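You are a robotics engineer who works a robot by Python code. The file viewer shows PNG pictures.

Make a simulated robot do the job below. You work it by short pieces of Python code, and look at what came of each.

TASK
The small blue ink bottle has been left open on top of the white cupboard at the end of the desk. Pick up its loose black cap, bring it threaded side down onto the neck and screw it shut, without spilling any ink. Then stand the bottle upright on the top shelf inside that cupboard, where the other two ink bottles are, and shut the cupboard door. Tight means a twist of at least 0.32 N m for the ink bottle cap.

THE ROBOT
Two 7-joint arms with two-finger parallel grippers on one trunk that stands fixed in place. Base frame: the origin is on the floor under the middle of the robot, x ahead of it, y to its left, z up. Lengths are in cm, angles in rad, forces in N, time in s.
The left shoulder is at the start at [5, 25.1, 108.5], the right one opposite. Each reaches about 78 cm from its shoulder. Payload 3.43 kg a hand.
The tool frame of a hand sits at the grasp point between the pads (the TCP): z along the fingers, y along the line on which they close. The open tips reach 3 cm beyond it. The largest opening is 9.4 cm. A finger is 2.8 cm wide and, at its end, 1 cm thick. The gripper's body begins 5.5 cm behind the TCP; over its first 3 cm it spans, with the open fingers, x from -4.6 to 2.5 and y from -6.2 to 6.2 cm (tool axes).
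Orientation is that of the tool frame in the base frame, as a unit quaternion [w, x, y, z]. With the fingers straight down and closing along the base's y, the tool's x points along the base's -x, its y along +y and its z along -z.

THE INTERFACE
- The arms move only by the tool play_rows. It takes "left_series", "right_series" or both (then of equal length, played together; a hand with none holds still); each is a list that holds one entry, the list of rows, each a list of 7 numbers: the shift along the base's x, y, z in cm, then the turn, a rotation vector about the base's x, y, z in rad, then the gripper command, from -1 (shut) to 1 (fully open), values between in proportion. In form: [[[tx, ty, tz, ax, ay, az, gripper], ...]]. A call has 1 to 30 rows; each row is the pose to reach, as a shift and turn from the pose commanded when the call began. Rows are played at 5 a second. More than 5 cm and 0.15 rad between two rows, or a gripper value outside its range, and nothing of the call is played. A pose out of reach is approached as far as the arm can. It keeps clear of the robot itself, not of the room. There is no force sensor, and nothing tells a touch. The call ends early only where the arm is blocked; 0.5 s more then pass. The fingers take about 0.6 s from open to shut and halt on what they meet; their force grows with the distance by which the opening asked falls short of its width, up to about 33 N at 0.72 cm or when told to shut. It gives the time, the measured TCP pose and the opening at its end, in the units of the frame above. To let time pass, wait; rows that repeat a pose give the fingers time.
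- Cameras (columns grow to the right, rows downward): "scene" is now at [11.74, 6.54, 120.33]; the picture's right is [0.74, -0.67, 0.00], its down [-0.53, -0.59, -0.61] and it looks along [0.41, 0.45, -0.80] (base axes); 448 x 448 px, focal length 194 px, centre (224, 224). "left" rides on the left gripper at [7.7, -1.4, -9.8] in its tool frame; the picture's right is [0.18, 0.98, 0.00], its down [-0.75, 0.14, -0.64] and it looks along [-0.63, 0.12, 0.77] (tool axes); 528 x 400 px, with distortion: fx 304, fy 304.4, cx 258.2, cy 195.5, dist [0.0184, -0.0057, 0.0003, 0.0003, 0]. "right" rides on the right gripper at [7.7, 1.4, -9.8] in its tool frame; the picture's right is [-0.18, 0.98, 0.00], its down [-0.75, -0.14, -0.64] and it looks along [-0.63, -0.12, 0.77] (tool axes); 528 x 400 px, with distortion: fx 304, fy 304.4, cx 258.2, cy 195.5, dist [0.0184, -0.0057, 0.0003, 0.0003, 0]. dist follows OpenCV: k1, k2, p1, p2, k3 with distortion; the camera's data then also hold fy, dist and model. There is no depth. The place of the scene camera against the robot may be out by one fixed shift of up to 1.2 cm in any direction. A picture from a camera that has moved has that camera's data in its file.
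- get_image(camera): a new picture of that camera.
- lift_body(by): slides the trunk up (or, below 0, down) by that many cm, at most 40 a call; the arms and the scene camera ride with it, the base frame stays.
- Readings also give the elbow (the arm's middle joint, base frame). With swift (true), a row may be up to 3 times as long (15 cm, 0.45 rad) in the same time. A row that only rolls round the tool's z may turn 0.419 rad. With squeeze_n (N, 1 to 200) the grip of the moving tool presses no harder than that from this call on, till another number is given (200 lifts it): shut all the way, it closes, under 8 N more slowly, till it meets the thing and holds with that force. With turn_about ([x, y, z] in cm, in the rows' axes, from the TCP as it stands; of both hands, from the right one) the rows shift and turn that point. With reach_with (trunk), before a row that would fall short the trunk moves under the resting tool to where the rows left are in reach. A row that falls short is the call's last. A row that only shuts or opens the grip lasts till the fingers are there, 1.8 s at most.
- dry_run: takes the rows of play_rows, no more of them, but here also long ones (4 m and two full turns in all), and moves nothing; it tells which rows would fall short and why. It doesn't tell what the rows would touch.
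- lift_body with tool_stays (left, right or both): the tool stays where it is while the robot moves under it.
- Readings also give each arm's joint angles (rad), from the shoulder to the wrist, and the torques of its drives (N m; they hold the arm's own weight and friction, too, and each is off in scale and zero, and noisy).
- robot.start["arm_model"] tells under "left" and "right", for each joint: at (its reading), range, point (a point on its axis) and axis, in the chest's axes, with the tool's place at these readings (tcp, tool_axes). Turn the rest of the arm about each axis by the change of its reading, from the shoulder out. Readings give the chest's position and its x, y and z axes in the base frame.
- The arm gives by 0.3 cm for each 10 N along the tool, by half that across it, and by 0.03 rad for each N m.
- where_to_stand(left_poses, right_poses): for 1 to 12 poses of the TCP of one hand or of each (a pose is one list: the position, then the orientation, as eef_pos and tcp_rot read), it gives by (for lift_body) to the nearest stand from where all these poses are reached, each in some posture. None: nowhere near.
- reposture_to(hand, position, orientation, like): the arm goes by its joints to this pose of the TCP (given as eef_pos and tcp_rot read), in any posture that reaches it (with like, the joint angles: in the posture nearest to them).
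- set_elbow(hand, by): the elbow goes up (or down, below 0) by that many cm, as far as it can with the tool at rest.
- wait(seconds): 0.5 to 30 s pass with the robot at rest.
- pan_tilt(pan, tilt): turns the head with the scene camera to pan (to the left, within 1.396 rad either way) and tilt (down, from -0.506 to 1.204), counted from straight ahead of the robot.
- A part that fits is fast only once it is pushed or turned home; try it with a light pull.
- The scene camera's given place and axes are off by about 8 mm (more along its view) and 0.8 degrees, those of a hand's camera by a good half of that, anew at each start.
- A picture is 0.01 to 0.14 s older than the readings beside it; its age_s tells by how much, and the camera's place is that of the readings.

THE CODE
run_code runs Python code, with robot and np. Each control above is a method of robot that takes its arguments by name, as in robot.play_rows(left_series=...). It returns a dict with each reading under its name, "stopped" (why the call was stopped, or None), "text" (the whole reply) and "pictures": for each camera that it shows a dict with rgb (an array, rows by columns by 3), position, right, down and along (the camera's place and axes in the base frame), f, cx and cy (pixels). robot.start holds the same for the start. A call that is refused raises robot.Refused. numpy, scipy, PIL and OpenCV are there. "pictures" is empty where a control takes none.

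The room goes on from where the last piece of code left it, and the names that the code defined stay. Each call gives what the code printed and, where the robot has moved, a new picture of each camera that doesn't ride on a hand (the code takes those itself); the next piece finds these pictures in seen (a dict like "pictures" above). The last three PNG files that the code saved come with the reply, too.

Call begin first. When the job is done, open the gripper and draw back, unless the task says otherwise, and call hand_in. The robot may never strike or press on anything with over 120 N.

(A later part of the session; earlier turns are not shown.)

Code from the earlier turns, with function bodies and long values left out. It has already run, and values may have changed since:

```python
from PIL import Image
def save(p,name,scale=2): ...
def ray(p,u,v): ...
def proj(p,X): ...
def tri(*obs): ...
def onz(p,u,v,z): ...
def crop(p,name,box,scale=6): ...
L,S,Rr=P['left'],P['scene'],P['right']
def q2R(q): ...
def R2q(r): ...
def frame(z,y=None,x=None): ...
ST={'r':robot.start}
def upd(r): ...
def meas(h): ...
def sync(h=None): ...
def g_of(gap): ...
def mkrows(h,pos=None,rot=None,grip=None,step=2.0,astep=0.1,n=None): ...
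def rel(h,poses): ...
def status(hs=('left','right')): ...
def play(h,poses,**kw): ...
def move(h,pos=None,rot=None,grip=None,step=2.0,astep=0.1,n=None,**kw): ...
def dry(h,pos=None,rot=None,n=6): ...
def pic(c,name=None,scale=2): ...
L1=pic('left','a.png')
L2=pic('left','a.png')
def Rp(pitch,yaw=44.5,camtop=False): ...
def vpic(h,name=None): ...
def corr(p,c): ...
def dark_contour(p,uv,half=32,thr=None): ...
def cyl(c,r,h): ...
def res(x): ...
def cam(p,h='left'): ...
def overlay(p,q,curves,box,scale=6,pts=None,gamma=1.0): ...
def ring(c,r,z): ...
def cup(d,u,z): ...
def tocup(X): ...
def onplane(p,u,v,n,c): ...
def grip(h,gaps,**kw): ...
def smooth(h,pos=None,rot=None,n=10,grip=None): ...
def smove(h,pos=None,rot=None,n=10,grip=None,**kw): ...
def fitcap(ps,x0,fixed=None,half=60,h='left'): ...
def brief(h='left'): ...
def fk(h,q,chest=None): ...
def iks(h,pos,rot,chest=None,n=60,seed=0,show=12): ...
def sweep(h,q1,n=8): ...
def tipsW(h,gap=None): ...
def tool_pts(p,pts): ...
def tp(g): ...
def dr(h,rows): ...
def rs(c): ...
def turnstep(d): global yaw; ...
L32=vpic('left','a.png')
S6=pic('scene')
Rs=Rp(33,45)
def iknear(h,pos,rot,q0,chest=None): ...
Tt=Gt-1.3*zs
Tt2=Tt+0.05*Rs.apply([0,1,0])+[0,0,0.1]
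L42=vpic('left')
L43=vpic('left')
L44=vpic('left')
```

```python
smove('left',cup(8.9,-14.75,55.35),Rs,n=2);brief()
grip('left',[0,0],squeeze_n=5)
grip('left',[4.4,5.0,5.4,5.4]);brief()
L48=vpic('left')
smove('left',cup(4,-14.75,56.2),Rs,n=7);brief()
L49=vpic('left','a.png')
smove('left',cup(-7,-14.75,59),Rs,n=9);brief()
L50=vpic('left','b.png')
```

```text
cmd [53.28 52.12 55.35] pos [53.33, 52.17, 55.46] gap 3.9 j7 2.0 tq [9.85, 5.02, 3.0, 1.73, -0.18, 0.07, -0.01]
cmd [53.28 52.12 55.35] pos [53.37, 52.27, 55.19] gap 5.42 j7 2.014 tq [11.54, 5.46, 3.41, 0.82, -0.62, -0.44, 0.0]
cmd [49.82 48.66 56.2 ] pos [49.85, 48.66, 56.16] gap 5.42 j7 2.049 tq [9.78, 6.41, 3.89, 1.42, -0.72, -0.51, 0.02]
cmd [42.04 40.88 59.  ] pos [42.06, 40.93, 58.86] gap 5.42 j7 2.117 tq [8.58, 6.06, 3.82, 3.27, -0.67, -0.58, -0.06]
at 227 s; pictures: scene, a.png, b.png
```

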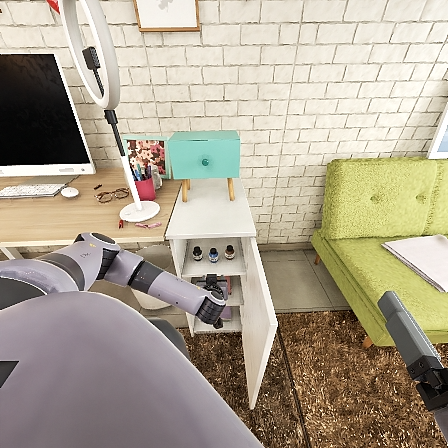

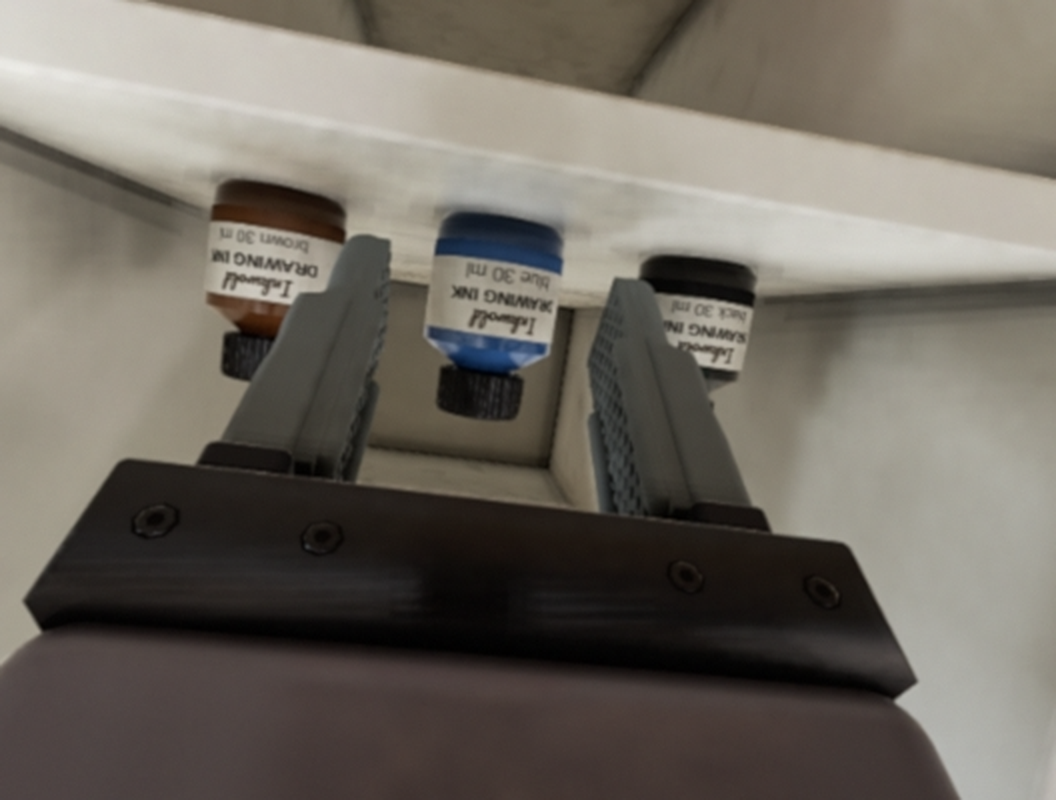

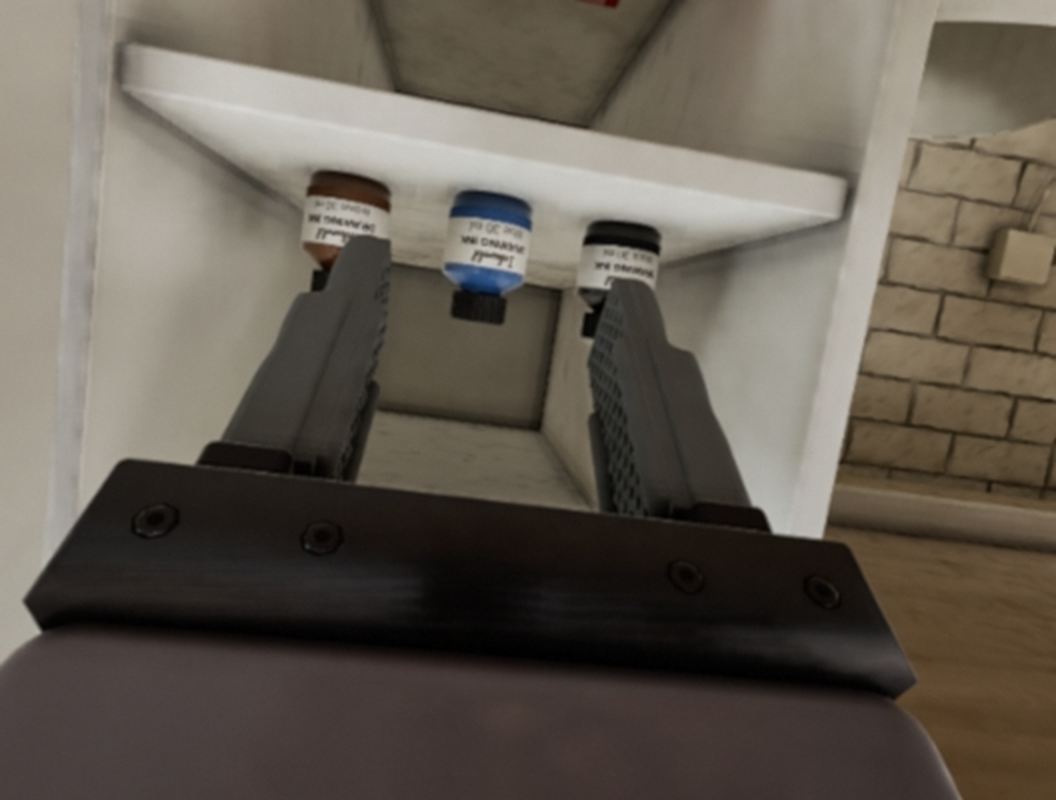

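```python
smove('left',cup(-8,-14.75,85),Rs,n=16);brief()
Pv=cup(-24,-2,88)
dry('left',Pv,Rp(90,45),n=8)
for n,ob in dict(hingeOut=[(L32,119.5,141),(L1,135,89),(L2,88.5,42)],hingeIn=[(L32,134,143),(L1,152,90),(L2,110,45)]).items():
    X,e=tri(*[(cam(p),u,v) for p,u,v in ob]);print(n,tocup(X),e)
print('end',tocup(onz(cam(L),99,39,72.3)),tocup(onz(cam(L),108,32,72.3)),tocup(onz(S6,279.5,318.5,72.3)),tocup(onz(S6,272,318,72.3)))
status()
```

```text
cmd [41.33 40.17 85.  ] pos [41.35, 40.27, 85.08] gap 5.42 j7 1.696 tq [7.8, 3.21, 4.5, 1.41, -0.85, -0.25, -0.02]
every row is in reach
hingeOut [ 1.900e-01 -1.000e-02  7.199e+01] [0.1, 0.19, 0.1]
hingeIn [-7.000e-02 -1.680e+00  7.239e+01] [0.22, 0.11, 0.24]
end [-29.18  -0.42  72.3 ] [-29.05  -1.99  72.3 ] [-30.12   1.01  72.3 ] [-29.96  -0.5   72.3 ]
left pos [41.35, 40.27, 85.08] q [0.44, -0.334, 0.813, 0.182] gap 5.42 
   j [1.073, 1.29, -1.192, 2.375, 0.424, -1.808, 1.696] elb [14.35, 53.18, 95.07] 
   tq [7.8, 3.21, 4.5, 1.41, -0.85, -0.25, -0.02]
right pos [38.12, -1.88, 91.7] q [0.673, -0.211, 0.676, 0.212] gap 7.47 
   j [1.457, 0.595, -1.824, 2.484, -0.339, -1.309, 1.693] elb [30.54, -40.32, 95.77] 
   tq [14.12, -0.65, 5.11, -0.13, -1.52, -0.14, -0.03]
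chest [0.06, 0.02, 99.09] t 230.8
at 231 s; pictures: scene
```

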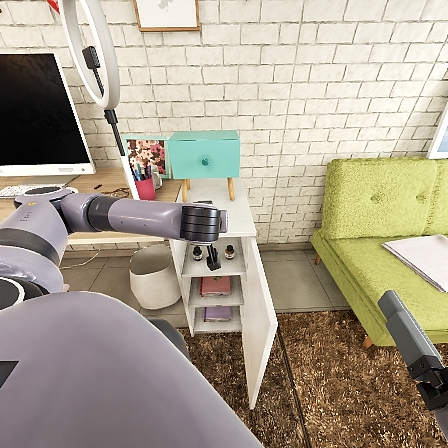

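```python
sync('right')
dry('right',[48,-22,95],Rp(0,10))
smove('right',[48,-22,95],Rp(0,10),n=14);brief('right')
Rk=Rp(70,45);zk=Rk.apply([0,0,1])
dry('left',cup(-26,5,88),Rp(85,45),n=8)
smove('left',cup(-26,5,88),Rp(85,45),n=18);status(['left'])
L51=vpic('left','a.png')
```

```text
right hand would fall short: row 2 (row 2: joint 4 at its end (1 is at the shoulder); short by 1.9 cm and 0.035 rad; another posture of the arm reaches the last pose; with reach_with the robot looks for a place from which the rows are in reach)
!! stopped None err 17.27 0.333
time: 232.3
left_eef_pos: [41.35, 40.26, 85.04]
left_tcp_rot: [0.441, -0.334, 0.813, 0.182]
left_finger_gap: 5.42
left_joint angles: [1.073, 1.29, -1.194, 2.375, 0.422, -1.808, 1.696]
left_joint torques: [7.93, 3.57, 4.54, 1.26, -0.87, -0.21, -0.01]
left_elbow: [14.35, 53.18, 95.07]
right_eef_pos: [40.41, -6.69, 92.5]
right_tcp_rot: [0.688, -0.178, 0.681, 0.177]
right_finger_gap: 7.47
right_joint angles: [1.478, 0.757, -1.81, 2.51, -0.33, -1.272, 1.696]
right_joint torques: [12.97, -1.2, 5.05, -0.32, -1.65, -0.26, -0.03]
right_elbow: [27.7, -43.73, 96.23]
right hand out of reach, approached as far as the arm can: row 5 (row 5: joint 4 at its end (1 is at the shoulder); short by 1.1 cm and 0.017 rad)
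right joints allow a turn about the tool's z of: [2.967, -5.585]
trunk travel left (down, up): [-20.8, 22.4]
chest position: [0.06, 0.02, 99.07]
chest axes: [[1.0, 0.0, 0.0], [0.0, 1.0, 0.0], [0.0, 0.0, 1.0]]
head pan, tilt: [0.752, 0.62]
cmd [40.41 -6.69 92.5 ] pos [40.41, -6.69, 92.5] gap 7.47 j7 1.696 tq [12.97, -1.2, 5.05, -0.32, -1.65, -0.26, -0.03]
every row is in reach
left pos [42.55, 13.58, 88.06] q [0.042, -0.383, 0.923, 0.016] gap 5.42 
   j [1.415, 0.482, -1.117, 1.812, 1.431, -2.012, 2.037] elb [31.92, 37.37, 95.81] 
   tq [13.03, -0.41, 4.72, 0.51, -0.19, -0.03, -0.05]
chest [0.06, 0.02, 99.1] t 236.4
at 236 s; pictures: scene, a.png
```

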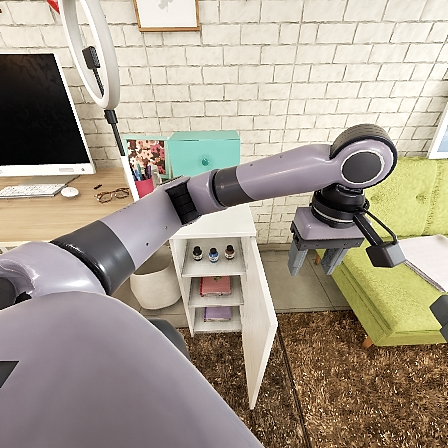

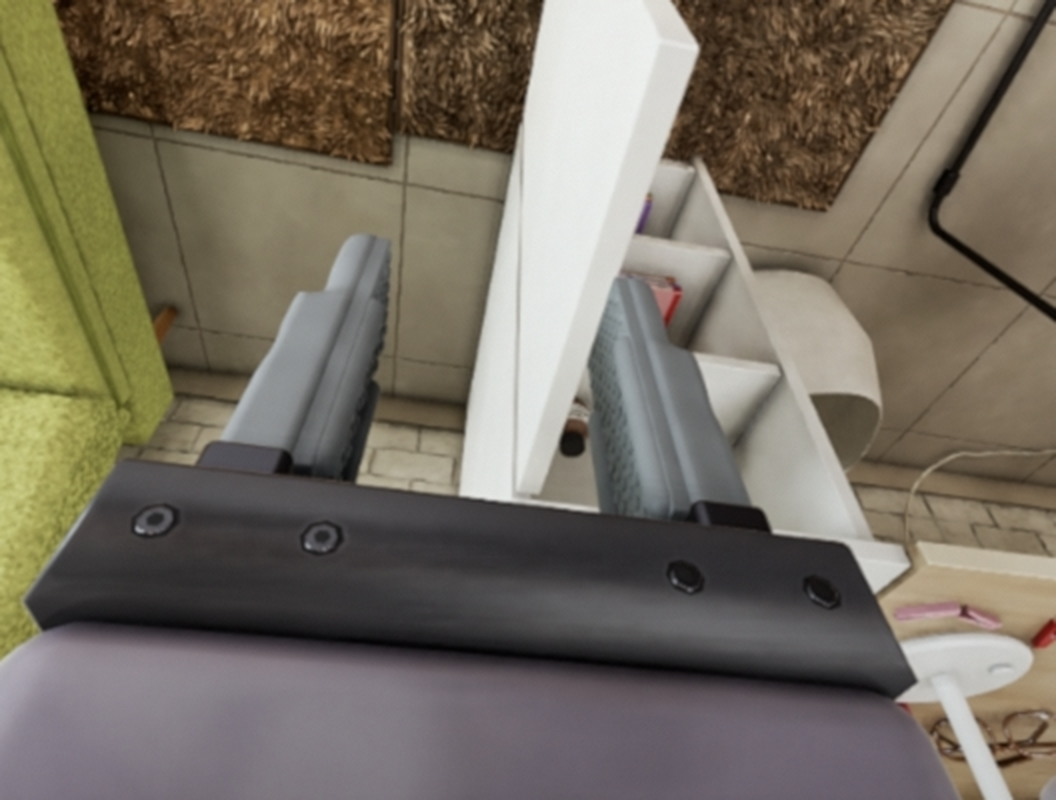

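```python
smove('right',[56,-16,95],Rp(0,15),n=12);brief('right')
print(tocup(tri((cam(L51),330,20),(cam(L),99,39))[0]),tocup(tri((cam(L51),349,23),(cam(L),107,32))[0]))
def doorpose(th,off,rho=21,z=68.5):
    t=np.radians(th)
    tip=cup(-rho*np.sin(t)-off*np.cos(t),-rho*np.cos(t)+off*np.sin(t),z)
    return tip-3*zk
grip('left',[3,0,0],squeeze_n=15)
smove('left',doorpose(90,5,z=80),Rk,n=8);brief()
smove('left',doorpose(90,5),Rk,n=10);status(['left'])
L52=vpic('left','a.png')
ps=[(doorpose(th,1.8),Rk,-1) for th in np.linspace(90,0,16)]
print(robot.dry_run(left_series=[rel('left',ps)])['text'])
```

```text
cmd [ 56. -16.  95.] pos [55.78, -15.73, 95.18] gap 7.47 j7 1.717 tq [17.29, -0.22, 6.2, -1.92, -1.22, -0.07, -0.07]
[-29.18  -0.3   72.1 ] [-29.18  -1.78  72.04]
cmd [45.38 16.29 82.82] pos [45.36, 16.36, 82.73] gap 0.01 j7 2.004 tq [12.84, 0.16, 5.21, 1.04, -0.34, -0.16, -0.03]
left pos [45.41, 16.49, 71.24] q [0.164, -0.375, 0.91, 0.065] gap 0.01 
   j [1.316, 0.541, -1.6, 1.805, 1.007, -1.632, 2.068] elb [30.54, 38.51, 92.73] 
   tq [12.71, -0.02, 5.11, 1.88, -0.37, -0.16, 0.03]
chest [0.06, -0.09, 99.31] t 246.9
every row is in reach
at 247 s; pictures: scene, a.png
```

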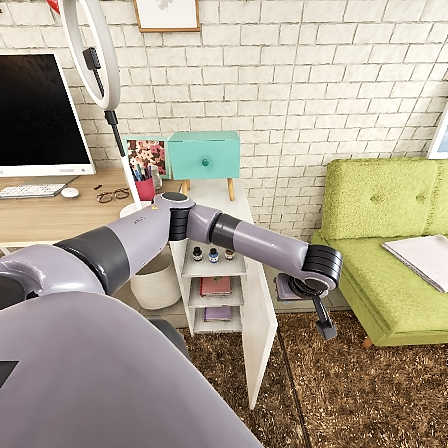

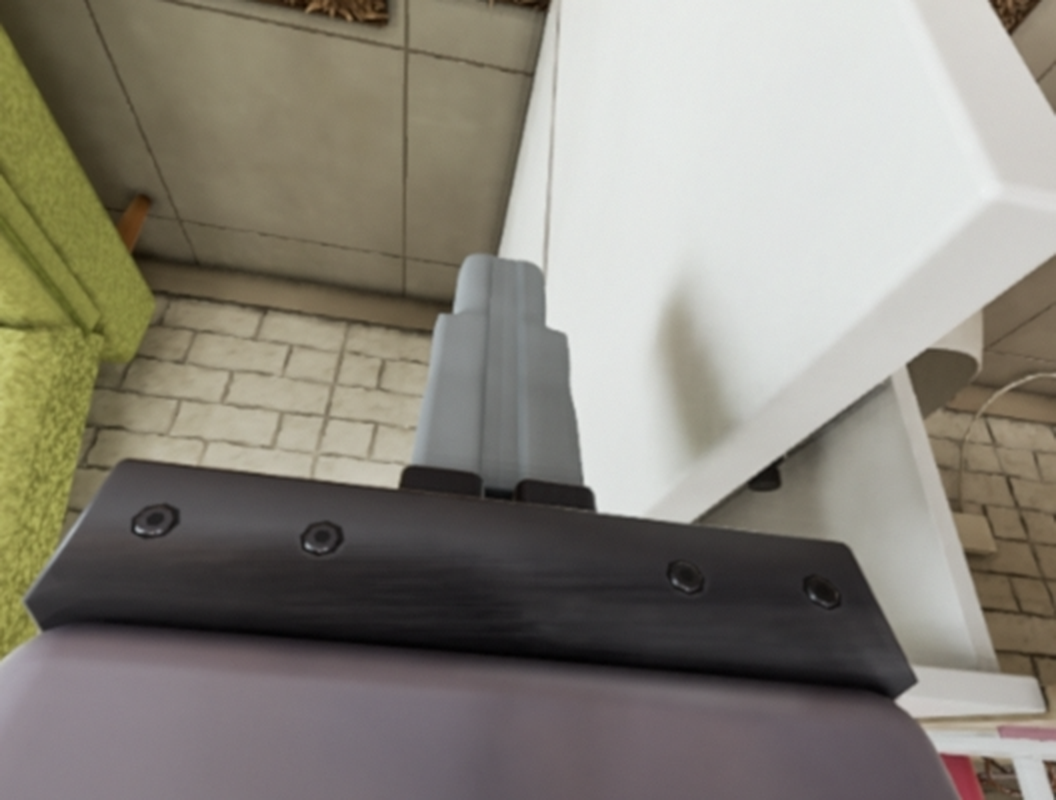

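```python
smove('left',doorpose(90,1.8),Rk,n=6);brief()
play('left',[(doorpose(th,1.8),Rk,-1) for th in np.linspace(90,80,7)[1:]]);brief()
play('left',[(doorpose(th,1.8),Rk,-1) for th in np.linspace(80,50,13)[1:]]);brief()
L53=vpic('left','a.png')
```

```text
cmd [43.12 18.55 71.32] pos [43.17, 18.73, 71.36] gap 0.01 j7 2.096 tq [11.74, 0.67, 4.97, 1.81, -0.28, -0.31, 0.02]
cmd [40.52 21.15 71.32] pos [40.33, 21.29, 71.21] gap 0.01 j7 2.131 tq [11.01, 0.34, 4.73, 1.49, -0.33, -0.21, 0.01]
cmd [35.93 31.05 71.32] pos [35.87, 31.28, 71.22] gap 0.01 j7 1.97 tq [7.93, 1.75, 4.14, 2.04, -0.39, -0.18, 0.0]
at 253 s; pictures: scene, a.png
```

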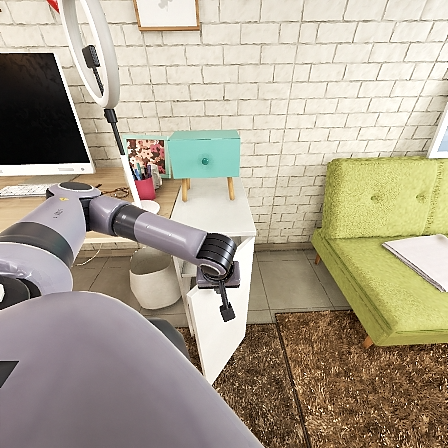

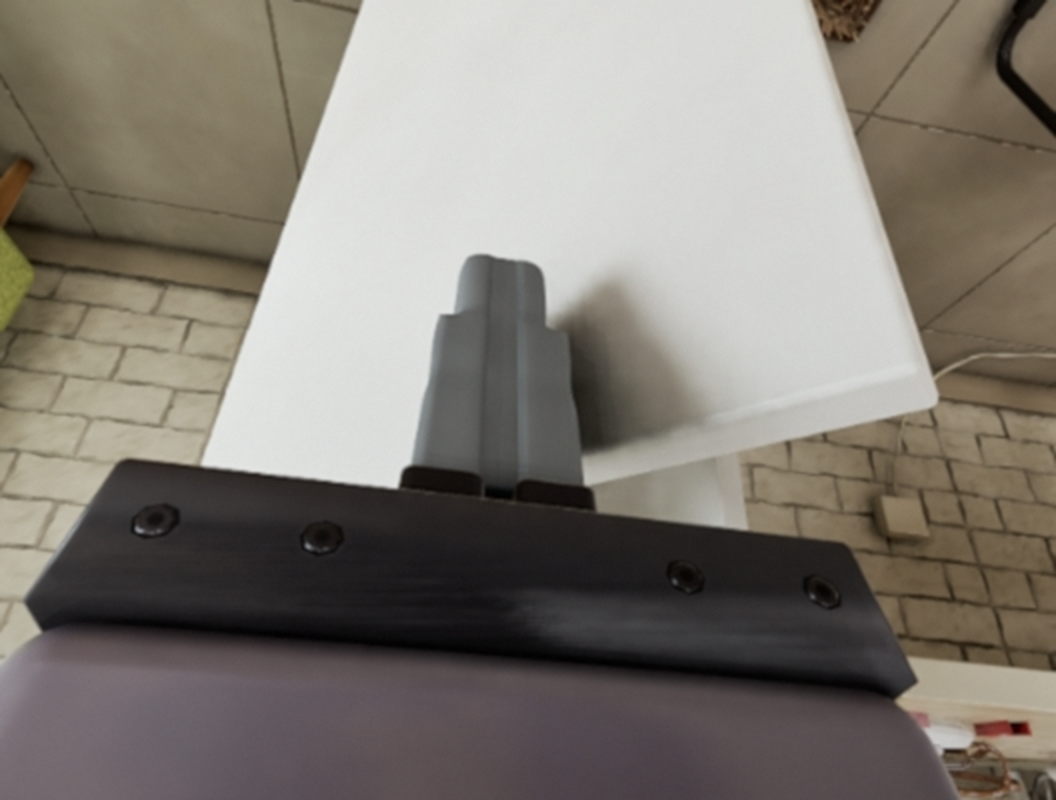

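```python
play('left',[(doorpose(th,1.8),Rk,-1) for th in np.linspace(50,12,17)[1:]]+[(doorpose(th,1.8),Rk,-1) for th in (10.5,9,8,7,6,5,4.5,4)]);brief()
print(tocup(meas('left')[0]+3*zk))
L54=vpic('left','a.png')
```

```text
cmd [39.66 47.09 71.32] pos [39.71, 47.35, 71.34] gap 0.01 j7 1.414 tq [7.37, 2.71, 5.21, 0.75, -0.34, 0.02, -0.03]
[ -3.05 -20.97  68.52]
at 258 s; pictures: scene, a.png
```

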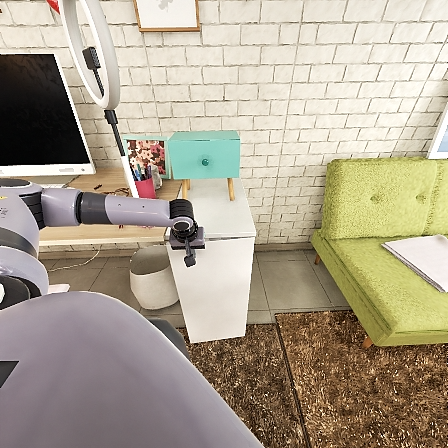

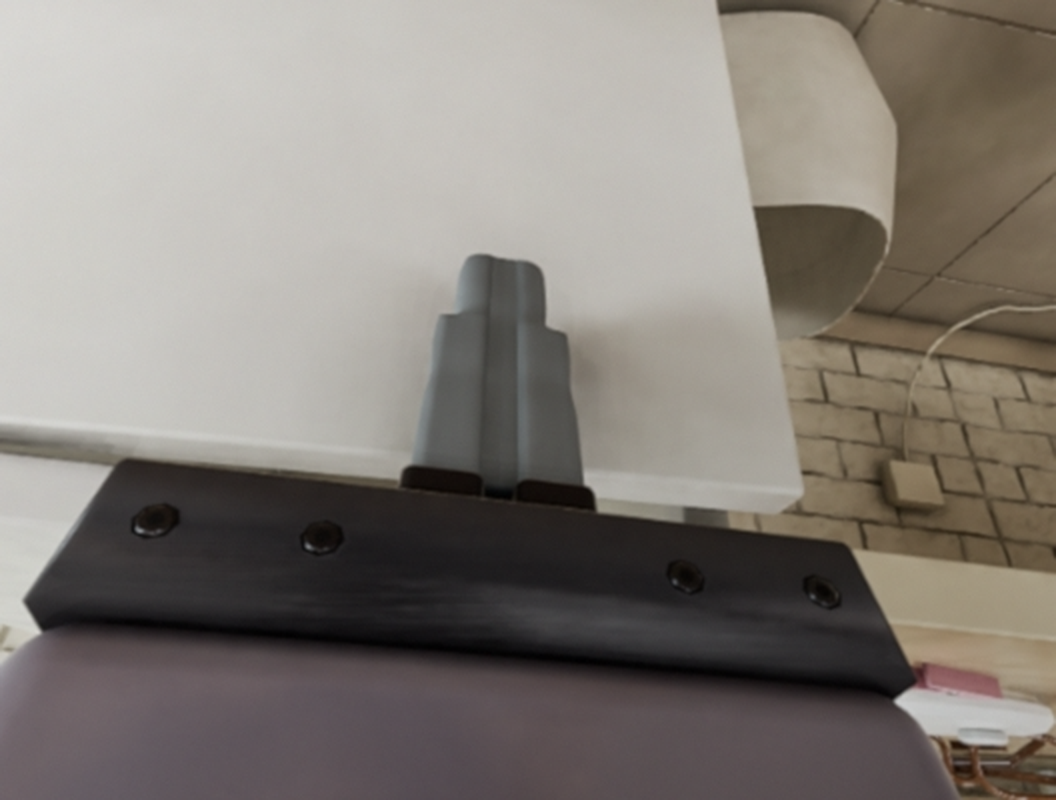

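```python
base=np.array(ST['r']['left_joint torques'])
for d in (-2.7,-2.3,-1.95,-1.65,-1.4,-1.2,-1.0,-0.8,-0.6):
    smove('left',cup(d,-20.9,68.5)-3*zk,Rk,n=2)
    tq=np.array(ST['r']['left_joint torques'])
    print(d,tocup(meas('left')[0]+3*zk),(tq-base).round(2))
    if np.hypot(*(tq-base)[4:6])>1.3: break
L55=vpic('left','a.png')
```

```text
-2.7 [ -2.64 -21.04  68.35] [-0.09  0.75 -0.15  0.54 -0.06  0.06  0.04]
-2.3 [ -2.14 -21.06  68.31] [ 0.27 -0.04  0.14  0.08  0.08  0.01  0.  ]
-1.95 [ -1.94 -21.23  68.41] [ 0.63 -0.03  0.08 -0.03  0.1  -0.11 -0.01]
-1.65 [ -1.55 -21.11  68.5 ] [ 0.11  0.09  0.03  0.06  0.07  0.04 -0.01]
-1.4 [ -1.41 -21.09  68.42] [ 0.51  0.13  0.38 -0.43 -0.08 -0.03 -0.01]
-1.2 [ -1.39 -21.1   68.45] [ 0.65  2.    0.76 -1.31 -0.97  0.08 -0.02]
-1.0 [ -1.39 -21.09  68.46] [ 2.8   1.12  2.1  -2.67 -1.56  0.34 -0.04]
at 263 s; pictures: scene, a.png
```

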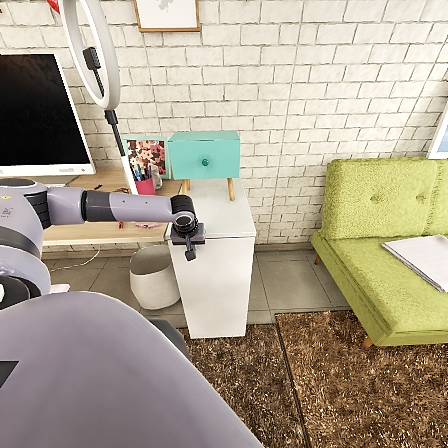

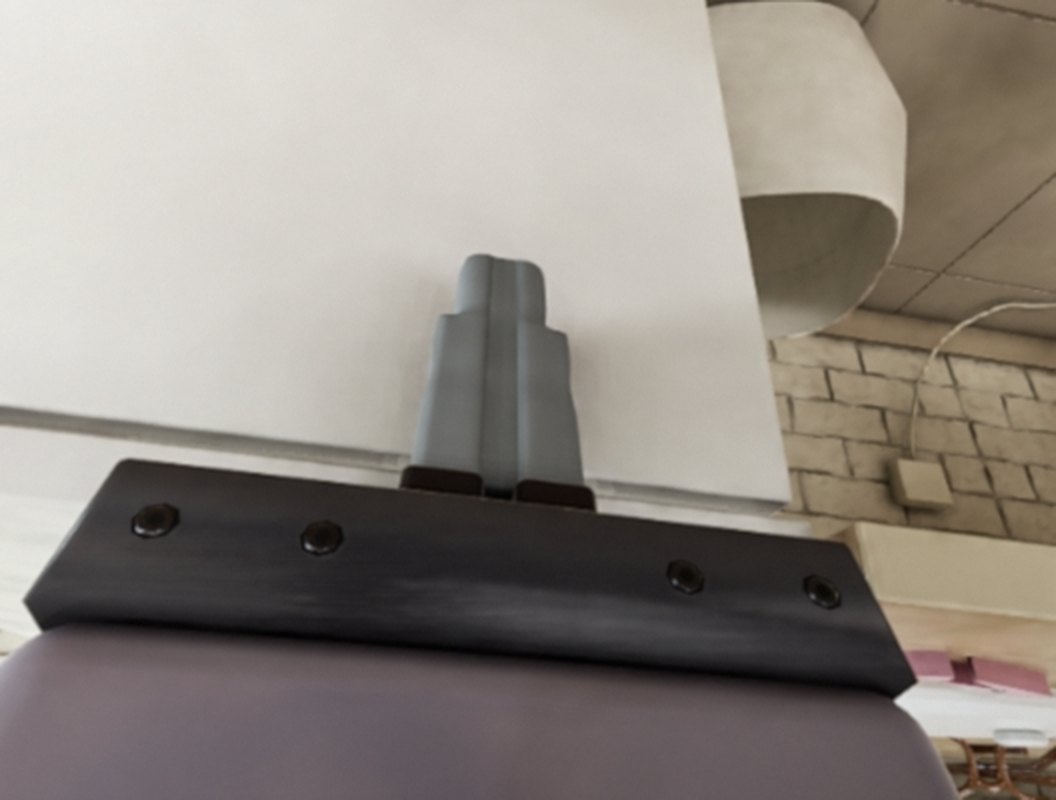

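```python
smove('left',cup(-3,-20.9,68.5)-3*zk,Rk,n=5)
smove('left',cup(-9,-19,72)-3*zk,Rk,n=7)
smove('left',cup(-9,-15,86),Rp(80,45),n=12)
grip('left',[3,6,9.4,9.4],squeeze_n=200);grip('right',[9.4,9.4])
upd(robot.wait(seconds=3))
L56=vpic('left');q=cam(L56)
edge=np.array([cup(0,u,72.15) for u in np.linspace(0,-29.3,10)])
overlay(L56,q,[edge],(0,0,528,300),3).save('a.png')
S7=pic('scene','b.png',3);status()
```

```text
left pos [40.54, 39.69, 85.93] q [0.083, -0.38, 0.921, 0.033] gap 9.39 
   j [1.504, 1.306, -1.309, 1.974, 1.454, -1.735, 1.424] elb [14.4, 53.4, 99.14] 
   tq [8.76, 0.76, 5.15, 0.2, -0.2, -0.03, -0.01]
right pos [55.76, -15.71, 95.18] q [0.7, -0.091, 0.702, 0.093] gap 9.36 
   j [1.614, 0.873, -1.768, 2.08, -0.164, -0.953, 1.763] elb [25.69, -46.83, 100.11] 
   tq [16.62, -0.83, 6.04, -1.98, -1.29, -0.19, -0.06]
chest [0.03, -0.08, 99.2] t 274.6
at 275 s; pictures: scene, a.png, b.png
```

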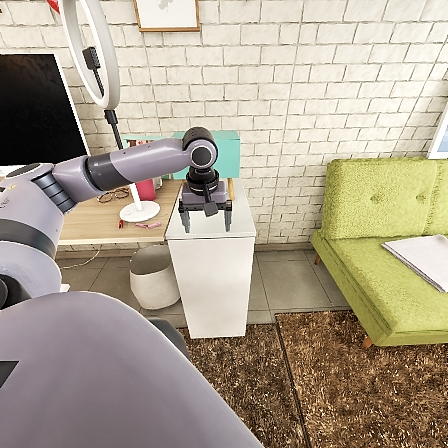

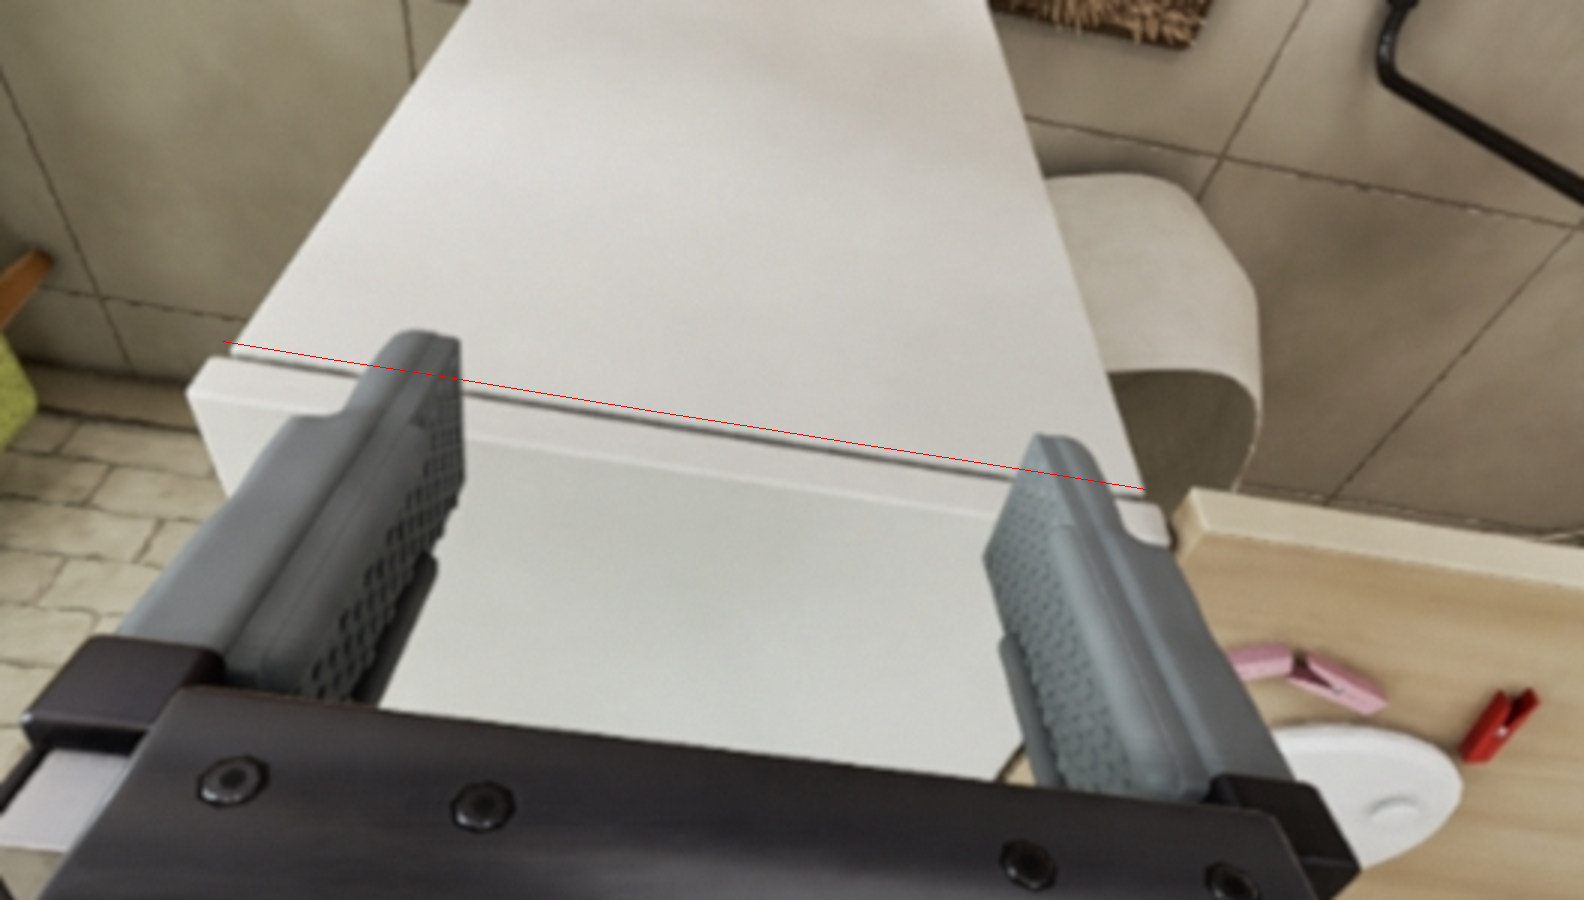

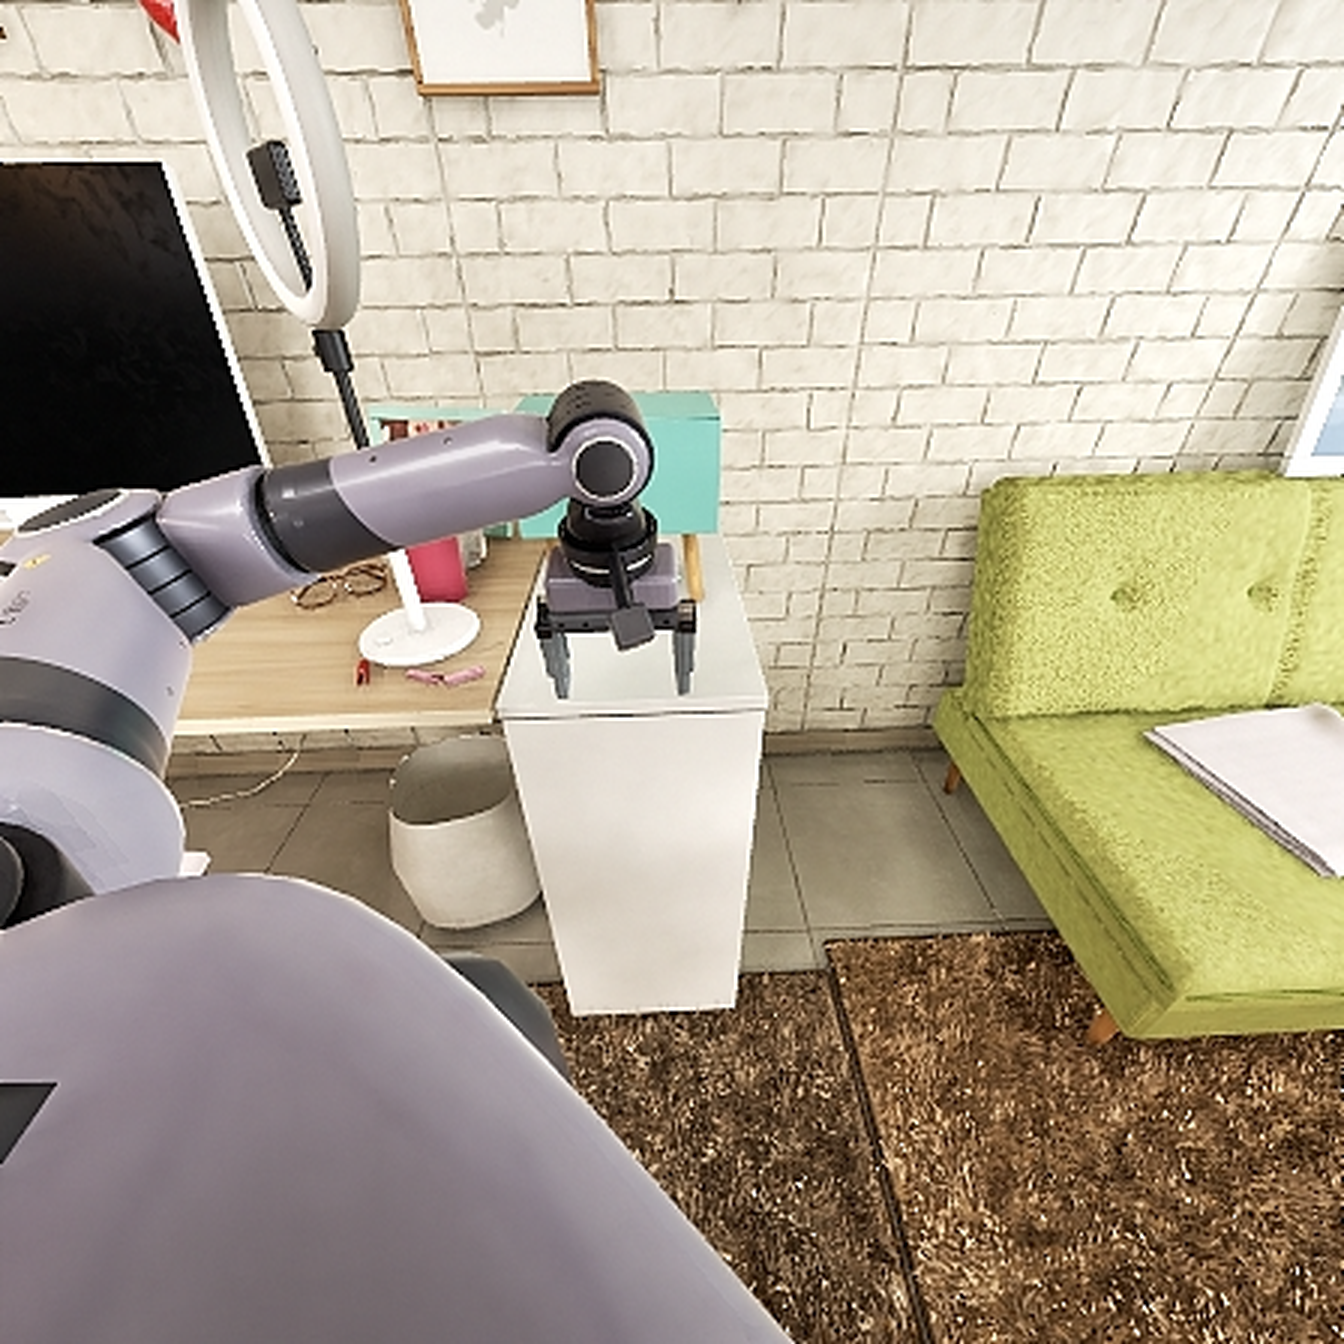

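```python
dry('left',cup(-20,-12,90),Rp(80,45))
smove('left',cup(-20,-12,90),Rp(80,45),n=10)
upd(robot.wait(seconds=2));status()
pic('left','a.png');
```

```text
every row is in reach
left pos [34.88, 29.88, 90.04] q [0.083, -0.38, 0.921, 0.033] gap 9.39 
   j [1.588, 1.154, -1.22, 2.241, 1.634, -1.904, 1.852] elb [18.66, 51.55, 100.41] 
   tq [8.69, -0.13, 4.28, -0.78, -0.16, -0.11, 0.0]
right pos [55.76, -15.72, 95.18] q [0.7, -0.092, 0.702, 0.093] gap 9.36 
   j [1.614, 0.873, -1.768, 2.08, -0.164, -0.953, 1.763] elb [25.56, -46.53, 99.63] 
   tq [16.71, -0.95, 6.04, -2.01, -1.29, -0.21, -0.05]
chest [0.03, -0.08, 99.2] t 278.9
at 279 s; pictures: scene, a.png
```

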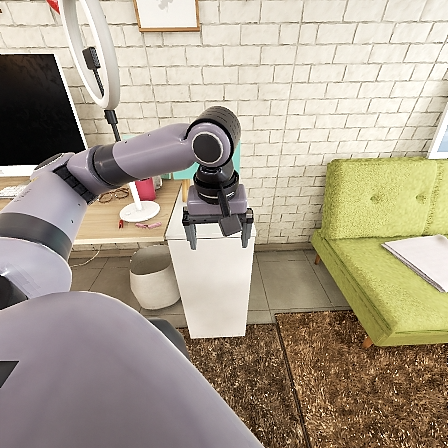

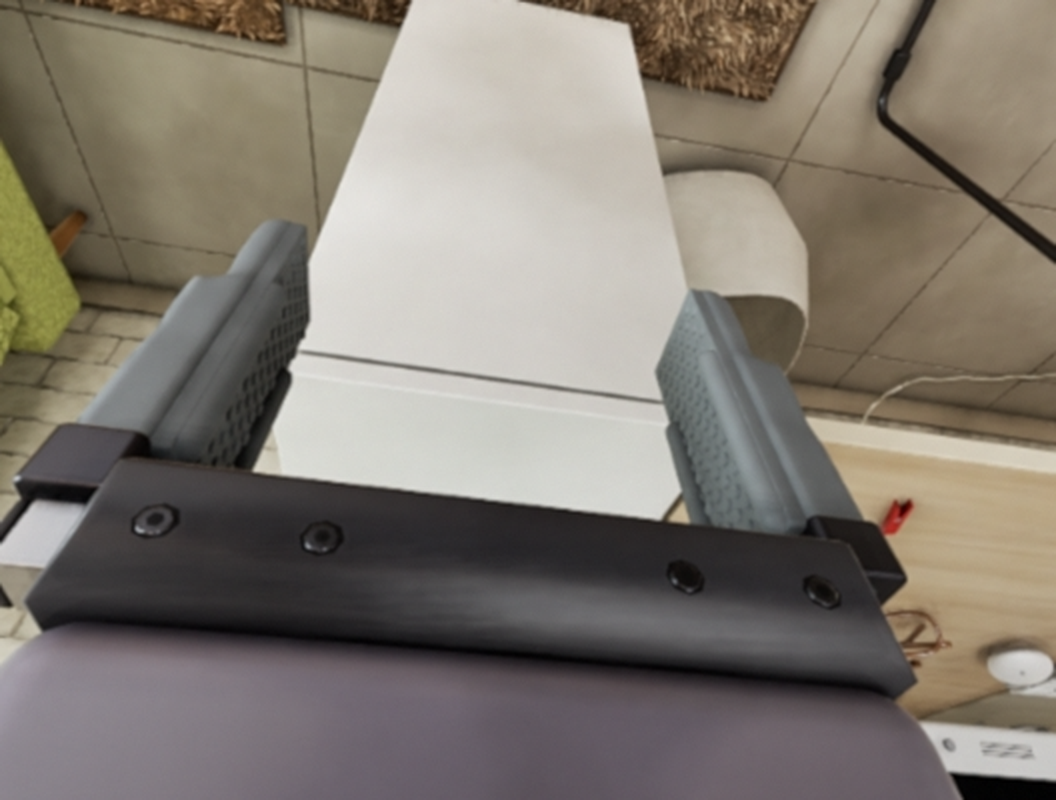

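Request:
hand_in()

```text
Handed in.
```

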